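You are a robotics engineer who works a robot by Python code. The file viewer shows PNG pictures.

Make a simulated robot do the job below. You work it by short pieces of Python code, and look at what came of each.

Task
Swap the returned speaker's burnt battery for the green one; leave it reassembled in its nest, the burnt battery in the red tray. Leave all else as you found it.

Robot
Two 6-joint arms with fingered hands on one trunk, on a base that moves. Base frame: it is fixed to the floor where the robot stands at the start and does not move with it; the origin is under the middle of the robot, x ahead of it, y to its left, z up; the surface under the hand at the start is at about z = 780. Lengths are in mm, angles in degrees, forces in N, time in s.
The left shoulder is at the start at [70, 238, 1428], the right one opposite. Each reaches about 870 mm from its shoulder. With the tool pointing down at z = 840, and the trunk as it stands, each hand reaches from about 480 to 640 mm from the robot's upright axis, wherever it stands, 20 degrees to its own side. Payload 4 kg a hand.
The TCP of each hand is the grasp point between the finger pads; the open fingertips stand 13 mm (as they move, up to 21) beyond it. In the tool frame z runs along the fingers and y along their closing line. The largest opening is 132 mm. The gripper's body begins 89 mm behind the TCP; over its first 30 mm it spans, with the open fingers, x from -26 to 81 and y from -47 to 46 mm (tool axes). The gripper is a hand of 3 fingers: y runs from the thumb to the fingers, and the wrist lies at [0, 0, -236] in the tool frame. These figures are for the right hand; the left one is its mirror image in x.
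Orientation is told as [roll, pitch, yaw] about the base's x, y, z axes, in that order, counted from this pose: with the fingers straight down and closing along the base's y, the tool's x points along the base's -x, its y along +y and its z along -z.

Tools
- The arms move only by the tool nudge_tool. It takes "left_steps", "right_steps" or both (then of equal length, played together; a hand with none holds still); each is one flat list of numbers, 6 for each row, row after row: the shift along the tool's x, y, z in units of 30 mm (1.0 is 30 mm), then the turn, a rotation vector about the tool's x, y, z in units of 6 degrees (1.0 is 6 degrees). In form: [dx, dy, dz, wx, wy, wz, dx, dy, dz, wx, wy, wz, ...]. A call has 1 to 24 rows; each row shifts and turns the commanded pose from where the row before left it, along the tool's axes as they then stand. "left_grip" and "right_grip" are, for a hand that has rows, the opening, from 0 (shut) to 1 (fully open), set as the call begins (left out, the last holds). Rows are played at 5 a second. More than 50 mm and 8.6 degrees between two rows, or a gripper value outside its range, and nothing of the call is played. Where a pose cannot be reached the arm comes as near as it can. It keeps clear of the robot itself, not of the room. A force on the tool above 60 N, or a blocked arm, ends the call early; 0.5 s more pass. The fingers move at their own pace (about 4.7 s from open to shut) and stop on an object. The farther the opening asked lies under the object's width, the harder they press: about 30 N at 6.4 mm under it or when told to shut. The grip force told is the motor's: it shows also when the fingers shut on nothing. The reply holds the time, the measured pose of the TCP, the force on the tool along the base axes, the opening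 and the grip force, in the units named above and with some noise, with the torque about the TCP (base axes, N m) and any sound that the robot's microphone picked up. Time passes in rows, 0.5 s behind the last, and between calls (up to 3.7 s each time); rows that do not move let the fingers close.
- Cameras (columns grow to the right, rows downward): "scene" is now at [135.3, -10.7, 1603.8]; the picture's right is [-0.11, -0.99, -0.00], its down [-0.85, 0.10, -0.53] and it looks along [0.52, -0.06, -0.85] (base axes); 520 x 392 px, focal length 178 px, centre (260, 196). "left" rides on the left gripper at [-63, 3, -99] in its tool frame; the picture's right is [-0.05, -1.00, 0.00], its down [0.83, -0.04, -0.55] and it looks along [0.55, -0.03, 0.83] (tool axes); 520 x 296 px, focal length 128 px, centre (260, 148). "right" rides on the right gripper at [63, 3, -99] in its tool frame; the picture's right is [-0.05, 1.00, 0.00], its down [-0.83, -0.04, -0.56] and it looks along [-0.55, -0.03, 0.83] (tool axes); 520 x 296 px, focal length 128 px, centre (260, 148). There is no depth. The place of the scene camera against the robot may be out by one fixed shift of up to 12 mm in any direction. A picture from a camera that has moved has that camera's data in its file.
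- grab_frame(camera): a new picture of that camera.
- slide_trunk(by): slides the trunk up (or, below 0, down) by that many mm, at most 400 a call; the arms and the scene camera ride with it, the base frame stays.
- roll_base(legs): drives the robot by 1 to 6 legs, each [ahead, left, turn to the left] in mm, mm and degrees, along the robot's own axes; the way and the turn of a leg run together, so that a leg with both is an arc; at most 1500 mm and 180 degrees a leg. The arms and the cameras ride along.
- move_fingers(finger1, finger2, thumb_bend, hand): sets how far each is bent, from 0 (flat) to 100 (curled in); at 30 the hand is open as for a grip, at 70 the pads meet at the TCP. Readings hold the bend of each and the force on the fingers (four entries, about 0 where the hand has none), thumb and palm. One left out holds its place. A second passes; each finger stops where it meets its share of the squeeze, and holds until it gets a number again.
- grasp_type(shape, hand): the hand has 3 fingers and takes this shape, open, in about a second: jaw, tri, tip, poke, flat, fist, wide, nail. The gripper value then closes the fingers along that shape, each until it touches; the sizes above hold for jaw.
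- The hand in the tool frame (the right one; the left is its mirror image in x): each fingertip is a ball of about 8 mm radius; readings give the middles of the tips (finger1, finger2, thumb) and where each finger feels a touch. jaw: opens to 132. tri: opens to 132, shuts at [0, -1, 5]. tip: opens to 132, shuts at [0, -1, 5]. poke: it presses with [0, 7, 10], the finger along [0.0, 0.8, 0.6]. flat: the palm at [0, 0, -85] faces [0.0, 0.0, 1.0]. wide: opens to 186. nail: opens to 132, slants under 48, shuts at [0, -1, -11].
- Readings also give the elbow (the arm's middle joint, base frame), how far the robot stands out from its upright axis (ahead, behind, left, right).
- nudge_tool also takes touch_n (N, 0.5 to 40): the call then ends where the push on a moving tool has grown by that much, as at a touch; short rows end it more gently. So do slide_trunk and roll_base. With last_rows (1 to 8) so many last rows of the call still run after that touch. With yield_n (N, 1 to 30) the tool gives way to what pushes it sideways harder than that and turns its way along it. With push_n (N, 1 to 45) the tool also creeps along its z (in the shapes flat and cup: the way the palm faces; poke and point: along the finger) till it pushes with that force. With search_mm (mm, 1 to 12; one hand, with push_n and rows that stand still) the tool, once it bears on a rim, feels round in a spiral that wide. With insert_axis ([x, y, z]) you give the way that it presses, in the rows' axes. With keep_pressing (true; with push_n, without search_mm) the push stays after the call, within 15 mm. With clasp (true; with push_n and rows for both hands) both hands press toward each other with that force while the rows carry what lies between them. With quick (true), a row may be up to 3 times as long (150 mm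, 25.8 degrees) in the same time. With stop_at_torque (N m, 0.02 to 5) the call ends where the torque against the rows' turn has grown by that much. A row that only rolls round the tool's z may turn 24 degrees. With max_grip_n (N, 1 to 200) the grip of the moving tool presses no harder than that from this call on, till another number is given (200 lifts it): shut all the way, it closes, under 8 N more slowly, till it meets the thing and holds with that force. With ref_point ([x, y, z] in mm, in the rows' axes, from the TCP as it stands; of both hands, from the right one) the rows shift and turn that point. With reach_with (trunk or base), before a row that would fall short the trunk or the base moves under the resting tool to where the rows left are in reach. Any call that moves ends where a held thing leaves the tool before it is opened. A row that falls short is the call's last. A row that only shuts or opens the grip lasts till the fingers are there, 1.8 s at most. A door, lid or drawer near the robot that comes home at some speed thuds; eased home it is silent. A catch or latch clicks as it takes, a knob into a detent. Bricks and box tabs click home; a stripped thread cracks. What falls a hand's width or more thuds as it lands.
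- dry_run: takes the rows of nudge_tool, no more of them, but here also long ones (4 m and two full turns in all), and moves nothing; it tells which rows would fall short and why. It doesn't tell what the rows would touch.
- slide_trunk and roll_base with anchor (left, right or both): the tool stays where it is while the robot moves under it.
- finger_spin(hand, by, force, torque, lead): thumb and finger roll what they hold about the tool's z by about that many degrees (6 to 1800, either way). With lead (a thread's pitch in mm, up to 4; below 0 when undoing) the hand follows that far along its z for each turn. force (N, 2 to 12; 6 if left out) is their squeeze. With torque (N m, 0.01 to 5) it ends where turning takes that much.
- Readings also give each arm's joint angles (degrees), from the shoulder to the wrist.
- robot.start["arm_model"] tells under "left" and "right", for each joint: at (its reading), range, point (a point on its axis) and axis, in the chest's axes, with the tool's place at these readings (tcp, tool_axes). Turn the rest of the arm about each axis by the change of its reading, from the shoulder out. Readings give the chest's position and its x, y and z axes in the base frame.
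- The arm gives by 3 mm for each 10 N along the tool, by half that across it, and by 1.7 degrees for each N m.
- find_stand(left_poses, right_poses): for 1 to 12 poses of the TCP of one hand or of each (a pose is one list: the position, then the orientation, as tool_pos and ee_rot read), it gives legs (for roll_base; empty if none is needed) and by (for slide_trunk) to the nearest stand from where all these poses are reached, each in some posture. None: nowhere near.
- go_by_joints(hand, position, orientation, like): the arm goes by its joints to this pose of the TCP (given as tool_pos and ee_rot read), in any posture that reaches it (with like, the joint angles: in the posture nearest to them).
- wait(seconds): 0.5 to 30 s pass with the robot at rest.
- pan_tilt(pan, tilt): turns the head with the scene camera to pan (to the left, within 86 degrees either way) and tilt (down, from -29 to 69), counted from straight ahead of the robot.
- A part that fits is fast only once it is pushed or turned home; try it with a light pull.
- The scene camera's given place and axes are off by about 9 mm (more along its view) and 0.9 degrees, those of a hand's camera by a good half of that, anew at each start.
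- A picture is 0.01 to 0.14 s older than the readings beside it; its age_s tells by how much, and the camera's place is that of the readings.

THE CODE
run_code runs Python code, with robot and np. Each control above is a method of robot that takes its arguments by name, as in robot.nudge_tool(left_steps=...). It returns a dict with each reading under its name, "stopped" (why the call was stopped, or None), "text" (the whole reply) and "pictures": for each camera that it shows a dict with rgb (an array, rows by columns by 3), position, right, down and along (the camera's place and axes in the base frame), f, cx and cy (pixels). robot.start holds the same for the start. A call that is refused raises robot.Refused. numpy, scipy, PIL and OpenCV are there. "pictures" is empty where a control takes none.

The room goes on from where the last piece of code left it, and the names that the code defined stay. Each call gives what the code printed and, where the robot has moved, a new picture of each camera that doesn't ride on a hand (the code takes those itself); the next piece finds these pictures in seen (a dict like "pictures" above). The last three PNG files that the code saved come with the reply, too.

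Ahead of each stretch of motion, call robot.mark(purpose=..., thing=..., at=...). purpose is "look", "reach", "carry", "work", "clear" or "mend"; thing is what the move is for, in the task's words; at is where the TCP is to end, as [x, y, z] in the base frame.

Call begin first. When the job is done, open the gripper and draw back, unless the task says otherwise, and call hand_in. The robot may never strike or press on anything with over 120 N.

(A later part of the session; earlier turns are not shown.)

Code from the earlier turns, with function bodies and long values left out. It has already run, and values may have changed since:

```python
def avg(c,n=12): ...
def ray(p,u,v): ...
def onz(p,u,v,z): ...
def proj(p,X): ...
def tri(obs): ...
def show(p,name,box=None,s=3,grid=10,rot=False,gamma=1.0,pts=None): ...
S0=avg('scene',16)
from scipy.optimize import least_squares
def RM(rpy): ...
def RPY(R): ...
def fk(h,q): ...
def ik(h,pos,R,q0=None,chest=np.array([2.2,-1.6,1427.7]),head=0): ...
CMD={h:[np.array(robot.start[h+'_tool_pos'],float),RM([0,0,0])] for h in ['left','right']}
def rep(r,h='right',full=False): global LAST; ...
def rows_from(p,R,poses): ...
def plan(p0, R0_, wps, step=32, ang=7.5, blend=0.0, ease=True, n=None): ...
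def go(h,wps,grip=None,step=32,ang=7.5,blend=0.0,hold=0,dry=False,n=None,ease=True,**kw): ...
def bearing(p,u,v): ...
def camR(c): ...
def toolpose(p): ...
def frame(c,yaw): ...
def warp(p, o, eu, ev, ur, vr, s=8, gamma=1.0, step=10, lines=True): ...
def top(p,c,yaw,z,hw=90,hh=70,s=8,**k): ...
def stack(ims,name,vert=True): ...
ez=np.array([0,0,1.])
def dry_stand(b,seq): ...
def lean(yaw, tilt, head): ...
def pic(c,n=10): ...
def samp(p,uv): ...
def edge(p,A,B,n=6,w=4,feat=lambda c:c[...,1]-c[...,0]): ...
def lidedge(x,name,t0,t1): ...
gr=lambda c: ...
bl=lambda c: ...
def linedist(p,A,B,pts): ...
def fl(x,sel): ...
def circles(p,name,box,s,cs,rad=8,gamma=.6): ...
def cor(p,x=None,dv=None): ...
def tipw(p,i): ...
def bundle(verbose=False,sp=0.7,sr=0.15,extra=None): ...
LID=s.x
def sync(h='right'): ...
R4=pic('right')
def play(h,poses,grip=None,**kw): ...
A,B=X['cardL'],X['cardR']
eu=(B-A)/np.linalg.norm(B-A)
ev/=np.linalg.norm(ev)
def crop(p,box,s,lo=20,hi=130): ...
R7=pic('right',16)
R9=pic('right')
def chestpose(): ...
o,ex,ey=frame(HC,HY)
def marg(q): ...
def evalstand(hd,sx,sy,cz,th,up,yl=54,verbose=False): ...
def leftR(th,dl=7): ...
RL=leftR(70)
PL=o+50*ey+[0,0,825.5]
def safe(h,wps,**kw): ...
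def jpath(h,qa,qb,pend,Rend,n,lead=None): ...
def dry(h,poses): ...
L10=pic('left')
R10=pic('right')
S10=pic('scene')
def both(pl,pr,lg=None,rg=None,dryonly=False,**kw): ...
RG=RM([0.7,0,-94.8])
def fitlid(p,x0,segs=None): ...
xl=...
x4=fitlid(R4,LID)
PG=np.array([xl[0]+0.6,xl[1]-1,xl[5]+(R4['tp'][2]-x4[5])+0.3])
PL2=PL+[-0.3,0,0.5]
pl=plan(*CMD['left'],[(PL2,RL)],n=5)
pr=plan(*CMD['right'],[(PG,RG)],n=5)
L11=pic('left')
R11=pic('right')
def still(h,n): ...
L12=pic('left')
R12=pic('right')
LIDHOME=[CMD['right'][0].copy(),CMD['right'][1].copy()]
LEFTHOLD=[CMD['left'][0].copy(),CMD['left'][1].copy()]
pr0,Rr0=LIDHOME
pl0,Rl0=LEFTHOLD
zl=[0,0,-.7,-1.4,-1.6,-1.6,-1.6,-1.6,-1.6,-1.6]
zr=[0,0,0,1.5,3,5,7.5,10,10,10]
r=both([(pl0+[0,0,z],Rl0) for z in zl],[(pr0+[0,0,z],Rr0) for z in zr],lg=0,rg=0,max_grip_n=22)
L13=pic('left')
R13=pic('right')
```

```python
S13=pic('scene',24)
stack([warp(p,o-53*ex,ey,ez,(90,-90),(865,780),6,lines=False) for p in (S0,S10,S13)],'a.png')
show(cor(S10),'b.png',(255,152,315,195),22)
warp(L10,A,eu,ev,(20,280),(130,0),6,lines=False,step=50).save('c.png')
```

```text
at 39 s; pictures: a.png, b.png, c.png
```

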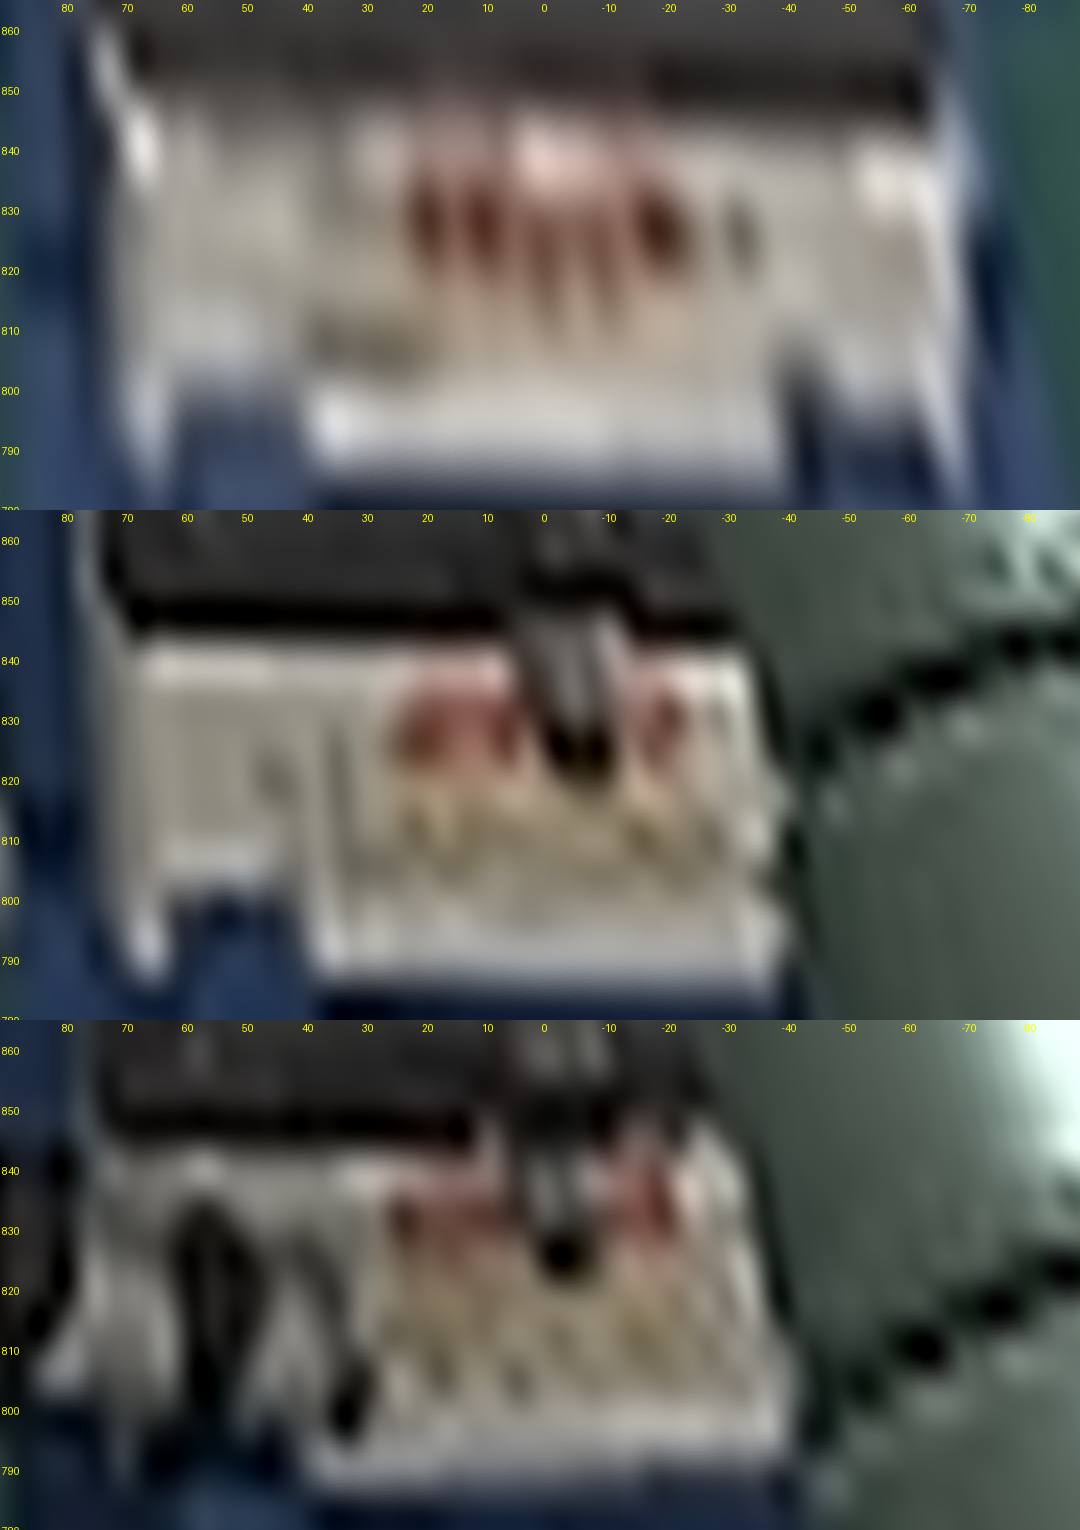

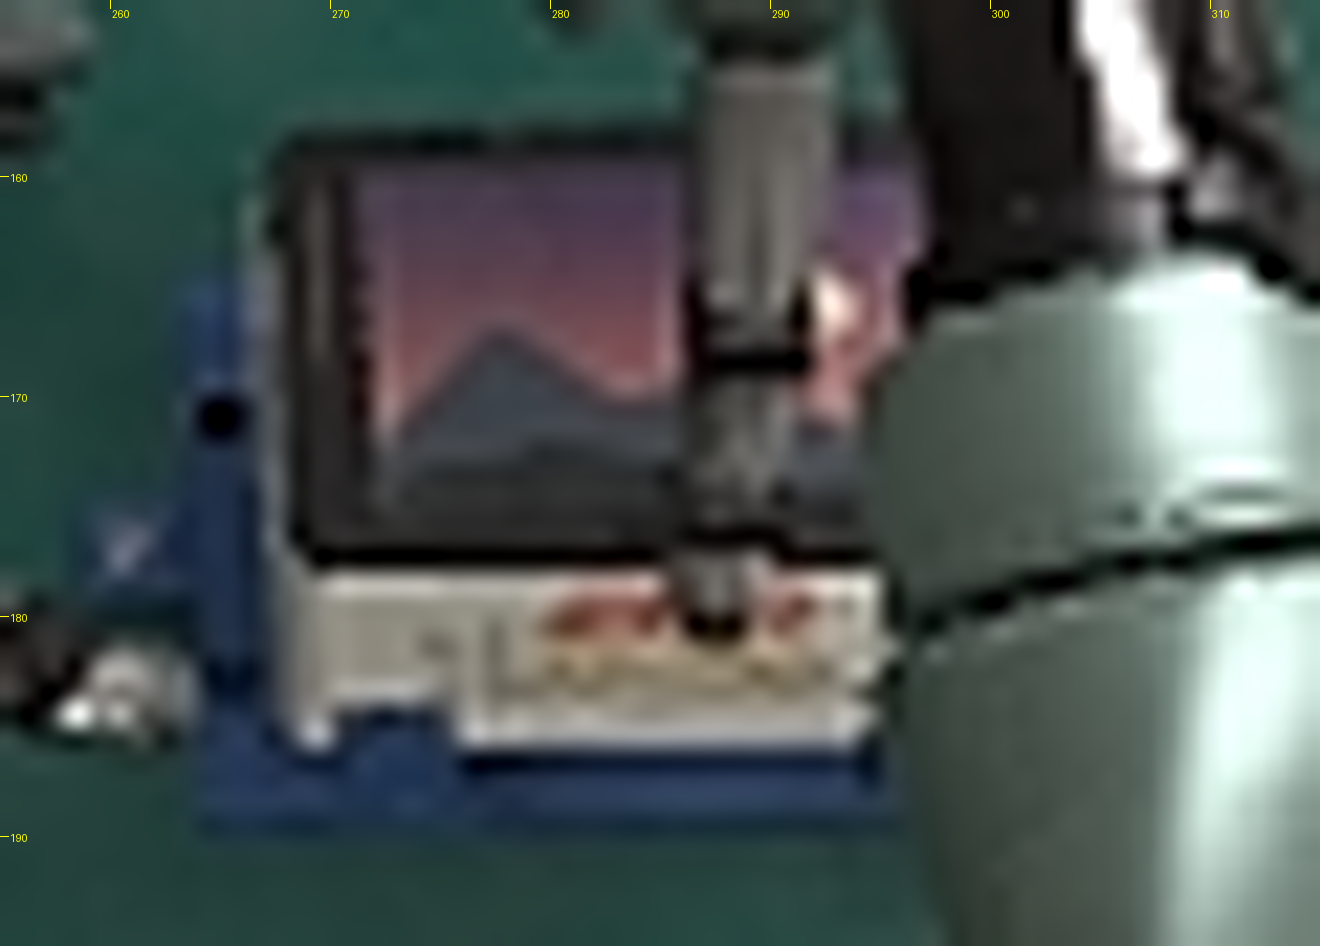

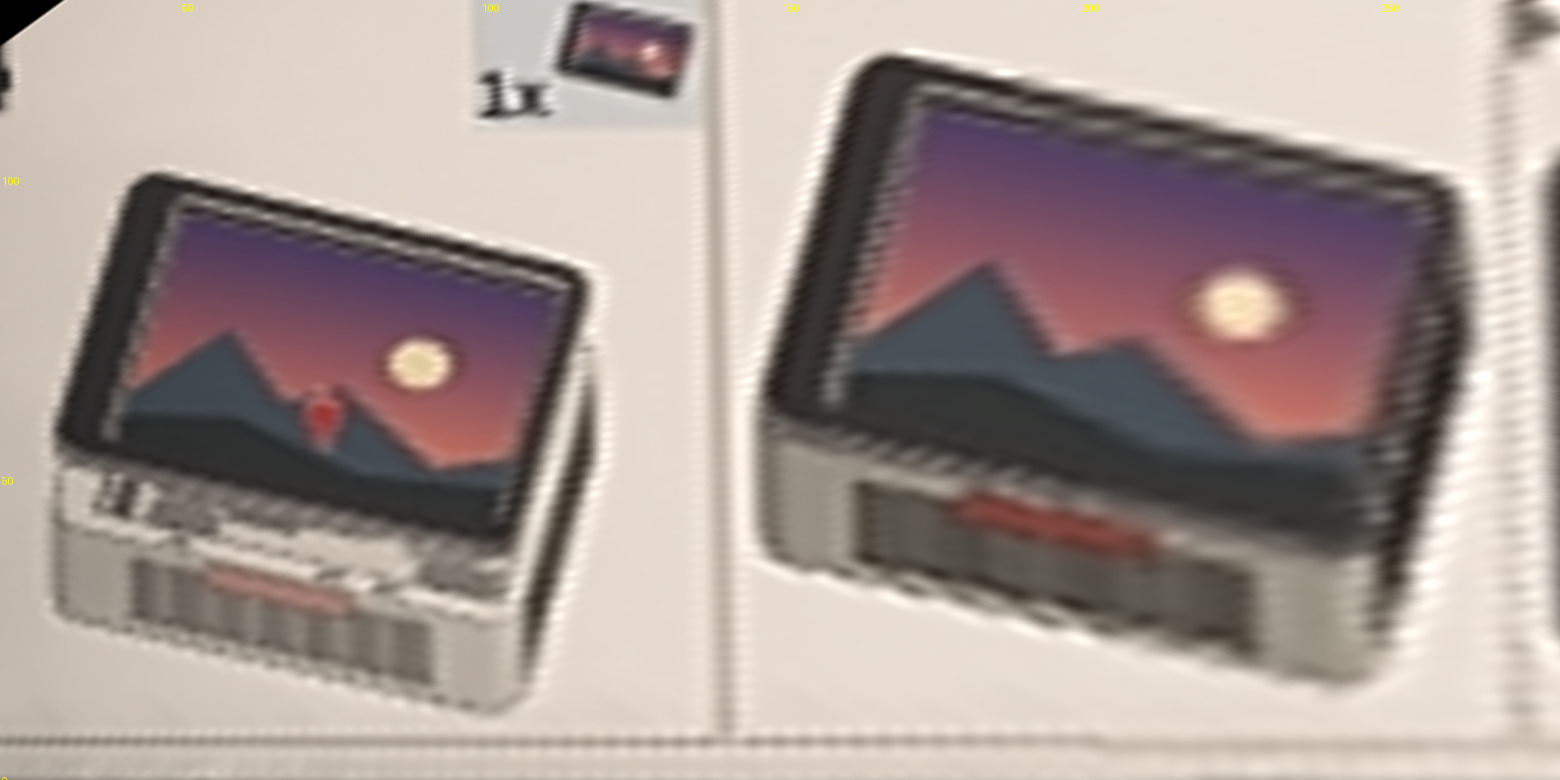

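```python
zl=[-2.5,-3.4,-4.3,-4.8,-4.8,-4.8,-4.8];zr=[10,10,10.5,11.3,12,12,12]
r=both([(pl0+[0,0,z],Rl0) for z in zl],[(pr0+[0,0,z],Rr0) for z in zr])
L14=pic('left');R14=pic('right');print(L14['tp'])
show(cor(L14),'a.png',(160,30,370,210),6,gamma=.7)
show(cor(R14),'b.png',(130,0,390,220),5)
```

```text
every row is in reach
left fingertips at the last pose, as now bent (base frame): [[576.0, -117.0, 828.0], [577.0, -109.0, 806.0], [456.0, -117.0, 817.0]]
right fingertips at the last pose, as now bent (base frame): [[573.0, -156.0, 858.0], [571.0, -180.0, 859.0], [454.0, -158.0, 857.0]]
t 41.1 stopped: None
   tool_pos=[517.3, -110.8, 822.6] | ee_rot=[1.6, -70.2, -89.2] | contact_force=[-2.0, 1.9, 11.3] | torque=[0.0, -0.05, -0.04] | finger_gap=103.4 | grip_force=22.1 | finger forces=[9.2, 16.7, 0.0, 0.0, 20.6, 0.0] | fingertips=[[-11.3, 60.3, 6.3], [12.2, 61.0, 5.0], [0.3, -59.5, 3.3]] | joint angles=[40.3, -12.3, 0.0, 34.3, 63.5, -73.3, -10.6]
   > left_mean force: [-1.11, 2.15, 9.53]
   > left_touch: [[-10.9, 55.0, 5.3], [12.5, 59.5, 8.2], [-0.4, -53.9, 5.8]]
   > right_mean force: [0.32, 0.59, -2.45]
   > right_touch: [[12.7, 54.5, 6.8], [-10.5, 53.0, 5.2], [0.5, -54.7, 2.5]]
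   > left joints allow a turn about the tool's z of: [160.0, -180.0]
   > right joints allow a turn about the tool's z of: [160.0, -180.0]
   > heard: pop
t 41.1 stopped: None
   tool_pos=[514.5, -162.3, 863.8] | ee_rot=[1.0, 0.0, -94.6] | contact_force=[-0.5, 0.4, -1.6] | torque=[-0.02, 0.01, -0.01] | finger_gap=101.2 | grip_force=22.0 | finger forces=[10.2, 11.0, 0.0, 0.1, 21.5, 0.0] | fingertips=[[12.2, 58.9, 5.7], [-12.6, 59.4, 5.1], [-0.5, -60.0, 4.2]] | joint angles=[38.0, -9.9, 0.0, 75.3, -8.7, -112.5, 7.4]
   > left_mean force: [-1.11, 2.15, 9.53]
   > left_touch: [[-10.9, 55.0, 5.3], [12.5, 59.5, 8.2], [-0.4, -53.9, 5.8]]
   > right_mean force: [0.32, 0.59, -2.45]
   > right_touch: [[12.7, 54.5, 6.8], [-10.5, 53.0, 5.2], [0.5, -54.7, 2.5]]
   > left joints allow a turn about the tool's z of: [160.0, -180.0]
   > right joints allow a turn about the tool's z of: [160.0, -180.0]
   > heard: pop
cam tool [ 514.  -162.   863.3] [0.82, -0.08, -94.7] minus reading [-0.5  0.3 -0.5] minus cmd [ 0.4 -0.8 -2. ]
[ 517.2 -110.   824.4]
at 41 s; pictures: scene, a.png, b.png
```

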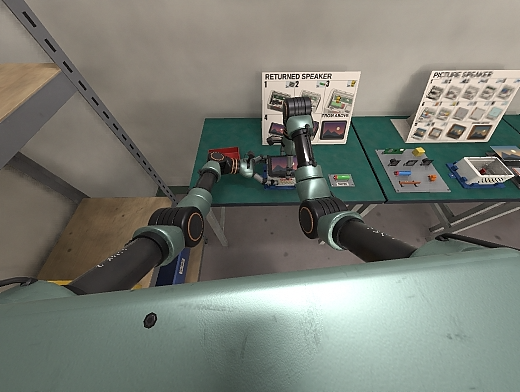

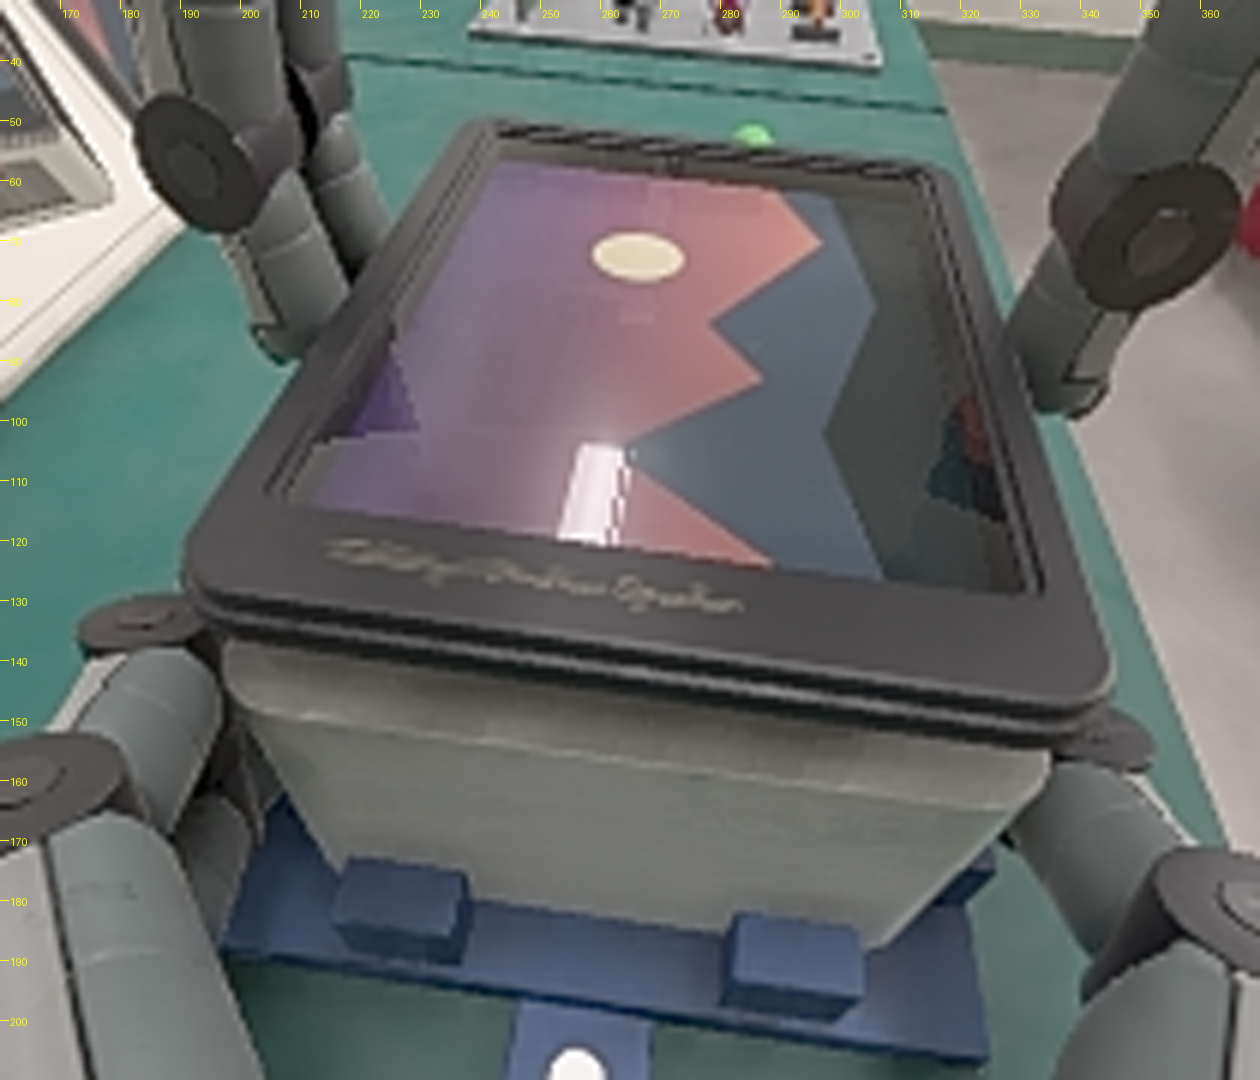

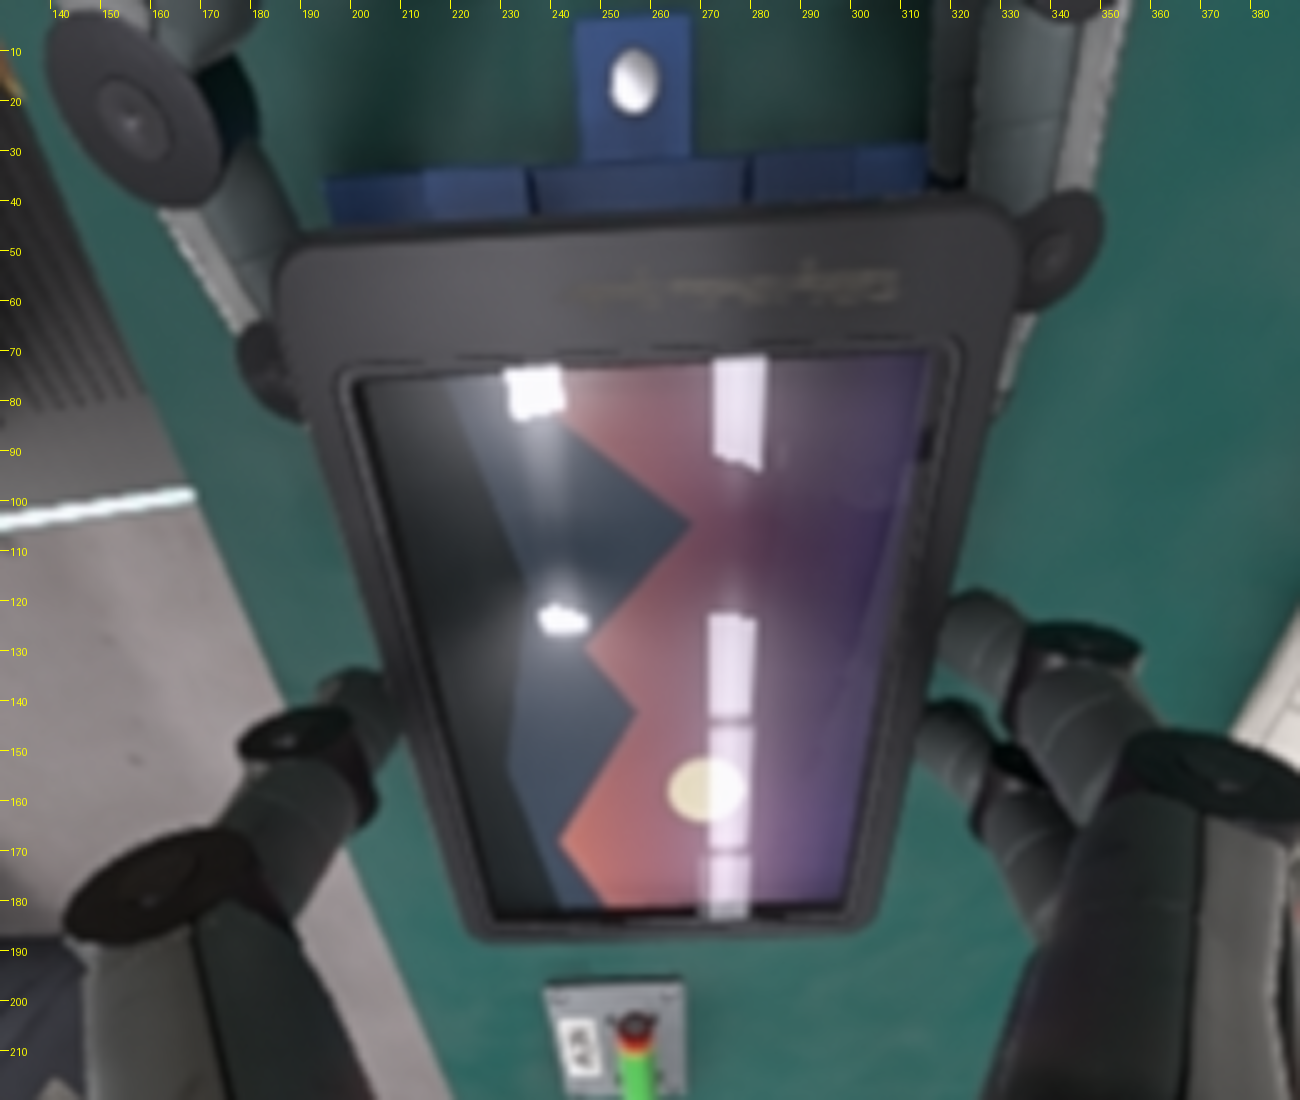

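```python
PARK=np.array([579,-343,795.])
robot.mark(purpose='carry',thing="speaker's lid",at=PARK.tolist())
pr=[(pr0+[0,0,18],Rr0),(pr0+[0.5,-0.5,25],Rr0)]+plan(pr0+[0.5,-0.5,25],Rr0,[([530,-185,885],Rr0),([572,-315,885],Rr0),([579,-343,865],Rr0),([579,-343,835],Rr0)],step=28,blend=.6)
n=len(pr);pl=[(pl0+[0,0,max(-4.8,min(-2,-4.8+1.4*(i+1)))],Rl0) for i in range(n)]
r=both(pl,pr)
L15=pic('left',16);R15=pic('right');S15=pic('scene',16);print(L15['tp'])
show(cor(L15),'a.png',(170,0,360,180),7,gamma=.7)
show(cor(R15),'b.png',(130,0,390,220),5)
show(cor(S15),'c.png',(255,130,365,195),12)
```

```text
every row is in reach
left fingertips at the last pose, as now bent (base frame): [[576.0, -117.0, 831.0], [577.0, -108.0, 809.0], [456.0, -116.0, 820.0]]
right fingertips at the last pose, as now bent (base frame): [[639.0, -337.0, 827.0], [637.0, -361.0, 828.0], [519.0, -340.0, 826.0]]
t 44.1 stopped: None
   tool_pos=[517.1, -110.8, 822.8] | ee_rot=[1.2, -69.9, -88.8] | contact_force=[-0.1, 1.5, 4.7] | torque=[-0.02, -0.08, -0.03] | finger_gap=103.4 | grip_force=21.8 | finger forces=[9.2, 14.1, 0.0, 0.1, 19.7, 0.0] | fingertips=[[-11.3, 60.3, 6.3], [12.2, 61.0, 5.0], [0.1, -60.1, 4.1]] | joint angles=[39.5, -12.3, 0.0, 35.9, 62.9, -73.7, -9.6]
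   > left_touch: [[-10.9, 55.4, 5.2], [12.9, 57.9, 6.4], [-0.1, -54.2, 5.6]]
   > right_touch: [[12.6, 54.6, 5.4], [-10.4, 52.6, 4.8], [0.4, -54.3, 3.5]]
   > left joints allow a turn about the tool's z of: [160.0, -180.0]
   > right joints allow a turn about the tool's z of: [170.0, -170.0]
t 44.1 stopped: None
   tool_pos=[579.4, -344.7, 833.0] | ee_rot=[0.9, 0.0, -94.6] | contact_force=[0.7, 0.6, -1.8] | torque=[0.0, 0.02, 0.03] | finger_gap=101.2 | grip_force=21.7 | finger forces=[10.3, 10.9, 0.0, 0.0, 21.2, 0.0] | fingertips=[[12.2, 58.9, 5.7], [-12.6, 59.4, 5.1], [-0.5, -60.0, 4.2]] | joint angles=[53.2, 10.8, 0.0, 42.3, 6.6, -94.9, -3.3]
   > left_touch: [[-10.9, 55.4, 5.2], [12.9, 57.9, 6.4], [-0.1, -54.2, 5.6]]
   > right_touch: [[12.6, 54.6, 5.4], [-10.4, 52.6, 4.8], [0.4, -54.3, 3.5]]
   > left joints allow a turn about the tool's z of: [160.0, -180.0]
   > right joints allow a turn about the tool's z of: [170.0, -170.0]
cam tool [ 579.5 -344.8  833.5] [0.77, -0.07, -94.65] minus reading [ 0.1 -0.1  0.5] minus cmd [ 0.5 -1.8 -1.5]
[ 516.3 -109.4  825.1]
at 44 s; pictures: scene, a.png, b.png, c.png
```

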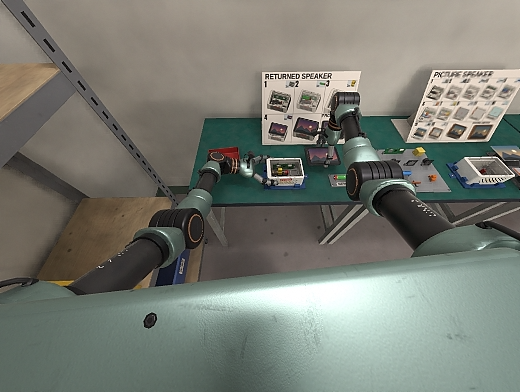

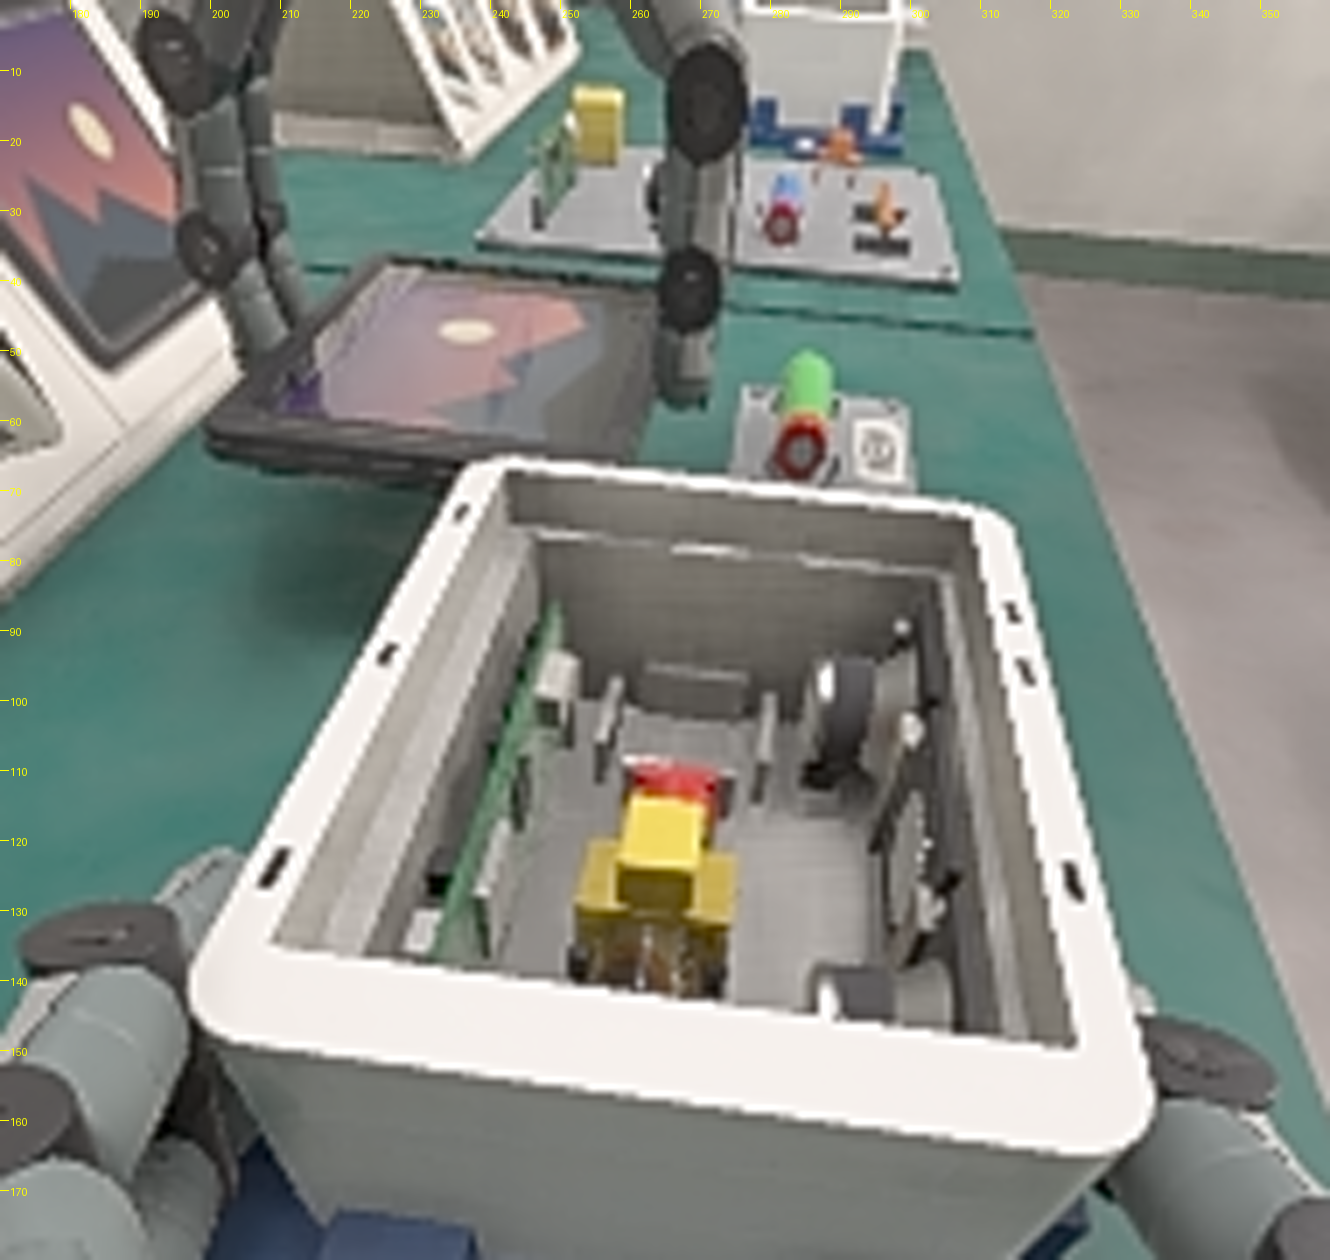

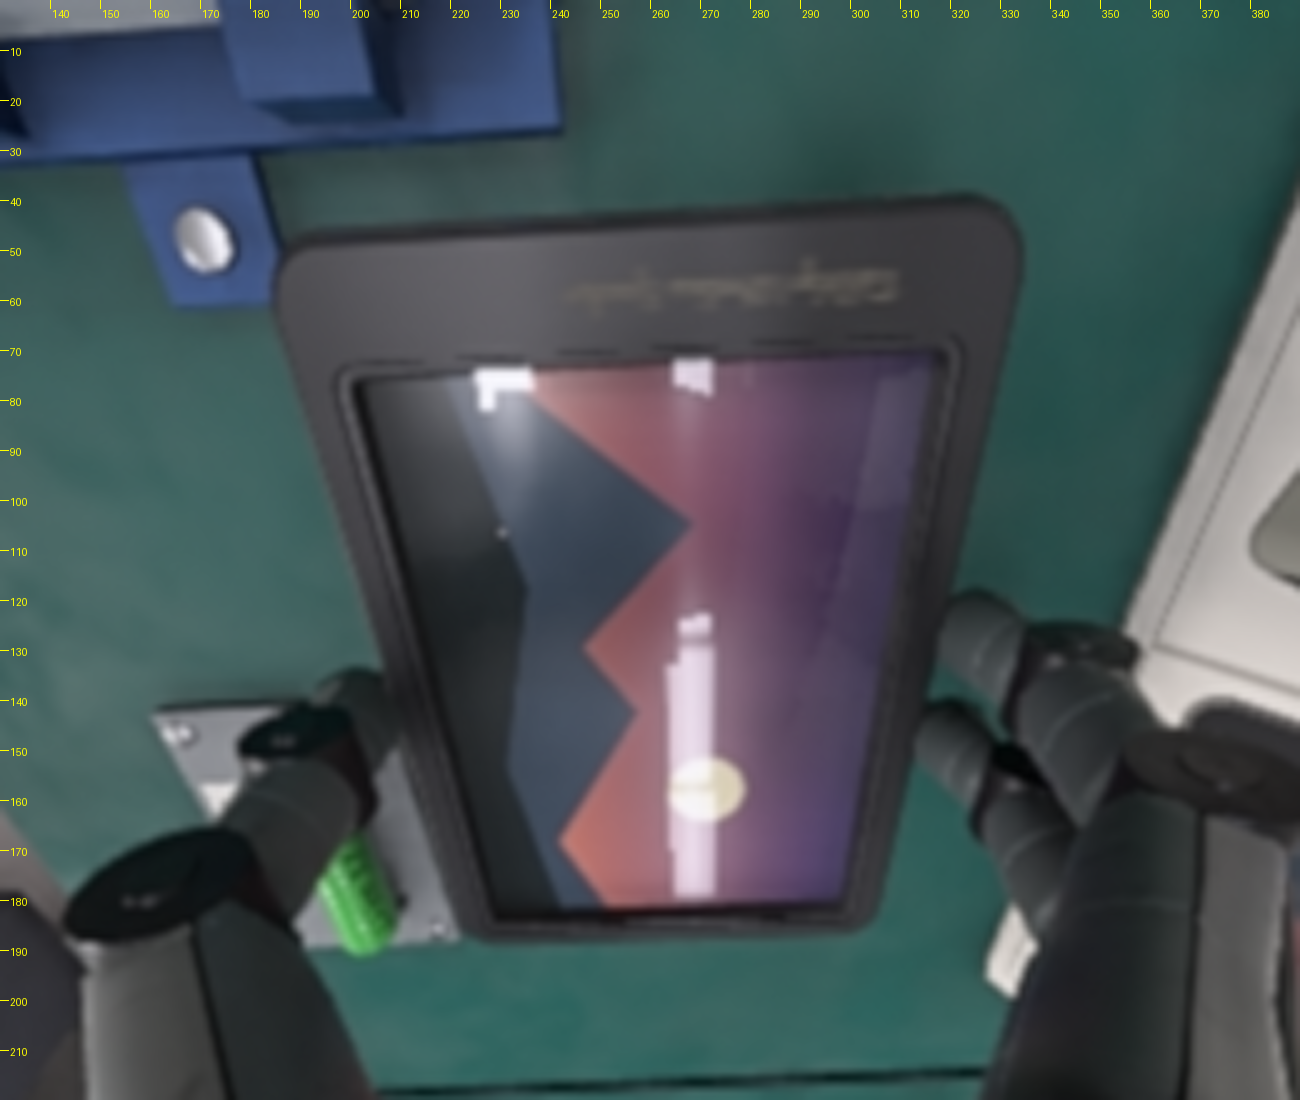

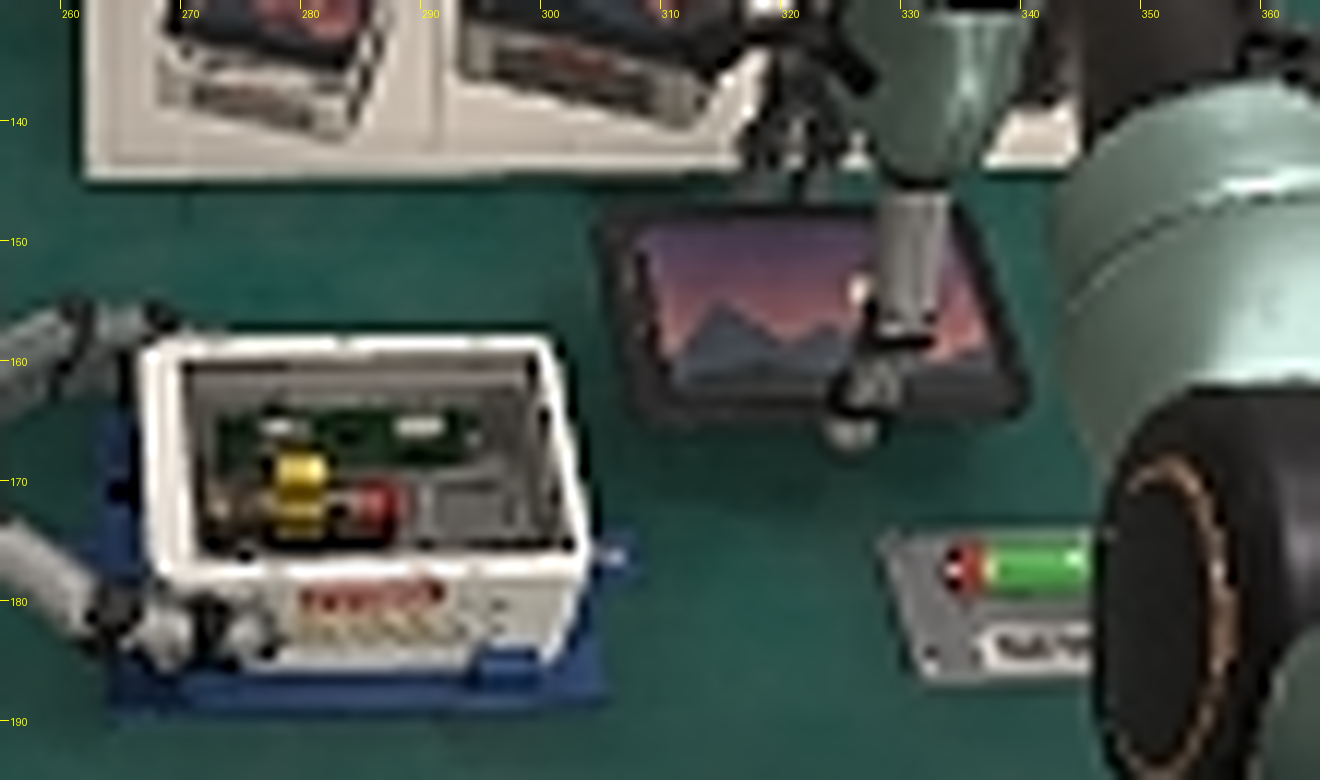

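```python
r=go('right',[([579,-343,804],Rr0)],step=16)
r=play('right',[(np.array([579,-343,z]),Rr0) for z in [801.5,799.5,798,796.5,795,793.5]],touch_n=3)
R16=pic('right');L16=pic('left');S16=pic('scene')
fitlid(R16,[579,-344,-4.6,LID[3],LID[4],R16['tp'][2]-4.5],[('F',28,58,gr),('F',-58,-30,gr),('N',28,50,gr),('R',-38,38,gr),('L',-30,38,gr)])
show(cor(R16),'b.png',(130,0,390,220),5)
show(cor(L15),'a.png',(190,30,280,85),15,gamma=.5)
```

```text
t 45.1 stopped: None
   tool_pos=[580.0, -343.9, 801.6] | ee_rot=[0.9, 0.0, -94.6] | contact_force=[0.0, -0.5, -1.2] | torque=[-0.01, -0.01, 0.0] | finger_gap=101.2 | grip_force=22.2 | finger forces=[10.3, 10.9, 0.0, 0.1, 21.1, 0.1] | fingertips=[[12.2, 58.9, 5.7], [-12.6, 59.4, 5.1], [-0.5, -60.0, 4.2]] | joint angles=[53.8, 10.3, 0.0, 35.7, 6.2, -88.9, -3.7]
   > left_touch: [[-10.7, 55.4, 4.5], [12.9, 58.0, 7.0], [-0.2, -53.5, 5.4]]
   > right_touch: [[12.5, 53.8, 6.0], [-10.4, 52.8, 4.7], [0.1, -54.3, 3.3]]
   > right joints allow a turn about the tool's z of: [170.0, -160.0]
t 46.4 stopped: stopped in row 4 (right hand): the force on the tool changed by as much as was asked; the commanded pose now lies on the row's line, as far along as the tool got
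   tool_pos=[580.4, -345.4, 798.5] | ee_rot=[0.8, 0.1, -94.6] | contact_force=[0.3, 0.3, -1.4] | torque=[0.01, 0.05, 0.03] | finger_gap=101.1 | grip_force=22.2 | finger forces=[10.3, 11.1, 0.0, 0.0, 21.3, 0.0] | fingertips=[[12.2, 58.9, 5.7], [-12.6, 59.4, 5.1], [-0.5, -60.0, 4.2]] | joint angles=[54.2, 10.4, 0.0, 34.3, 6.2, -88.0, -3.8]
   > left_touch: [[-10.3, 54.5, 5.8], [12.8, 57.4, 6.3], [-0.3, -54.2, 5.5]]
   > right_touch: [[11.9, 54.1, 6.2], [-10.8, 53.0, 4.0], [0.2, -54.5, 3.0]]
   > right joints allow a turn about the tool's z of: [170.0, -160.0]
   > stopped in row 4 (right hand): the force on the tool changed by as much as was asked; the commanded pose now lies on the row's line, as far along as the tool got
sync [ 580.6 -344.1  797.3] [0.62, 0.13, -94.59]
cam tool [ 580.6 -344.1  797.3] [0.62, 0.13, -94.59] minus reading [ 0.2  1.3 -1.2] minus cmd [0. 0. 0.]
lid [580.28, -342.08, -4.68, 792.82] rms 0.09 tcp-lid [0.27, -2.03, 4.5]
at 46 s; pictures: scene, b.png, a.png
```

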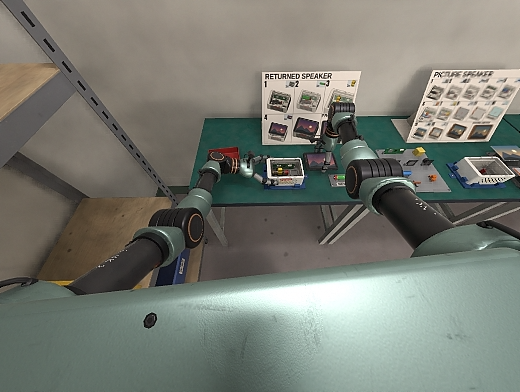

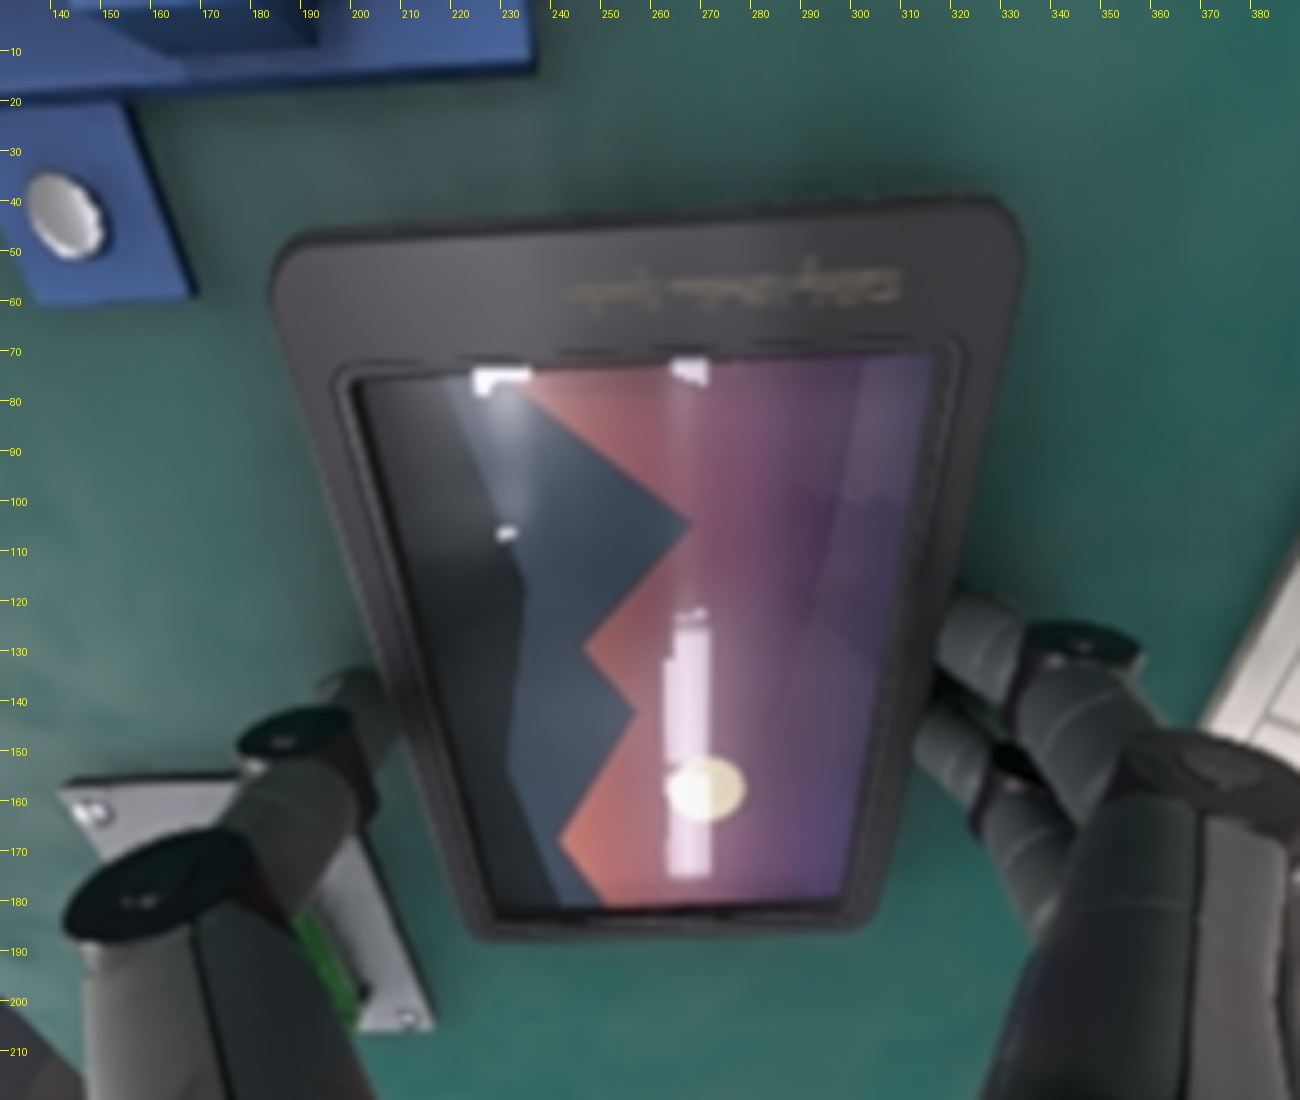

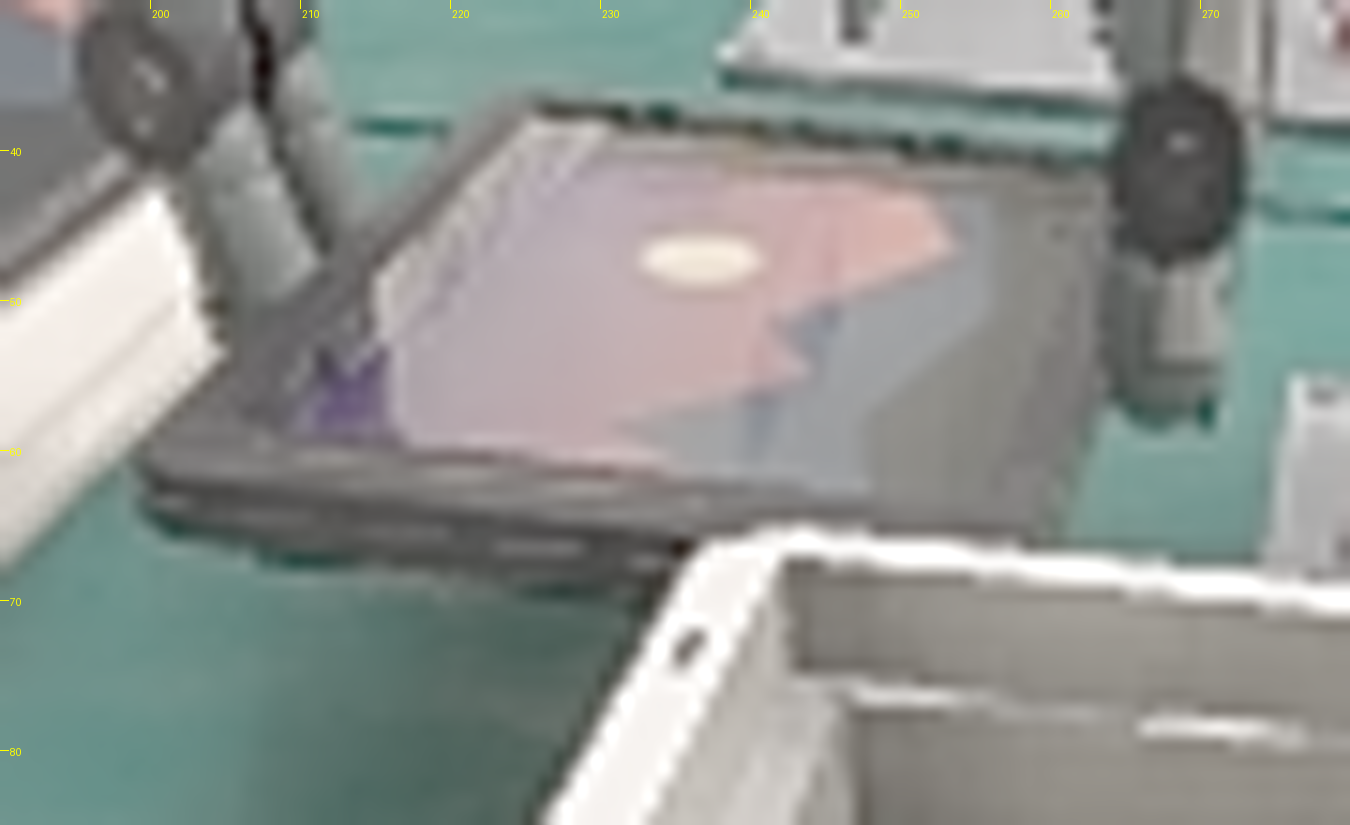

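```python
LIDPARK=[CMD['right'][0].copy(),CMD['right'][1].copy()]
pp=LIDPARK[0]
robot.mark(purpose='clear',thing="speaker's lid",at=(pp+[0,0,40]).tolist())
r=play('right',[(pp+[0,0,-0.4],Rr0)],grip=0.88)
R17=pic('right')
SEG5=[('F',28,58,gr),('F',-58,-30,gr),('N',28,50,gr),('R',-38,38,gr),('L',-30,38,gr)]
xpark=fitlid(R17,[580,-342,-4.6,LID[3],LID[4],792],SEG5)
L17=pic('left',24)
show(cor(L17),'a.png',(225,80,315,155),16,gamma=.7,grid=5)
show(cor(S15),'b.png',(264,155,308,182),34,gamma=.7,grid=2)
```

```text
t 48.3 stopped: None
   tool_pos=[578.9, -345.2, 797.2] | ee_rot=[0.9, 0.0, -94.6] | contact_force=[-0.5, 0.5, 0.1] | torque=[0.0, 0.02, -0.02] | finger_gap=115.1 | grip_force=0.1 | finger forces=[0.0, 0.1, 0.1, 0.0, 0.0, 0.1] | fingertips=[[12.3, 65.6, 5.9], [-11.9, 65.7, 5.0], [-0.6, -66.6, 3.9]] | joint angles=[53.9, 10.4, 0.0, 34.7, 6.2, -88.0, -3.8]
   > left_touch: [[-11.0, 55.0, 5.4], [12.9, 56.7, 5.8], [0.2, -53.8, 5.4]]
   > right joints allow a turn about the tool's z of: [170.0, -160.0]
cam tool [ 579.2 -345.1  797. ] [0.75, -0.08, -94.62] minus reading [ 0.3  0.1 -0.2] minus cmd [-1.3 -1.   0. ]
lid [579.18, -343.25, -4.68, 792.88] rms 0.13 tcp-lid [0.04, -1.84, 4.07]
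at 48 s; pictures: scene, a.png, b.png
```

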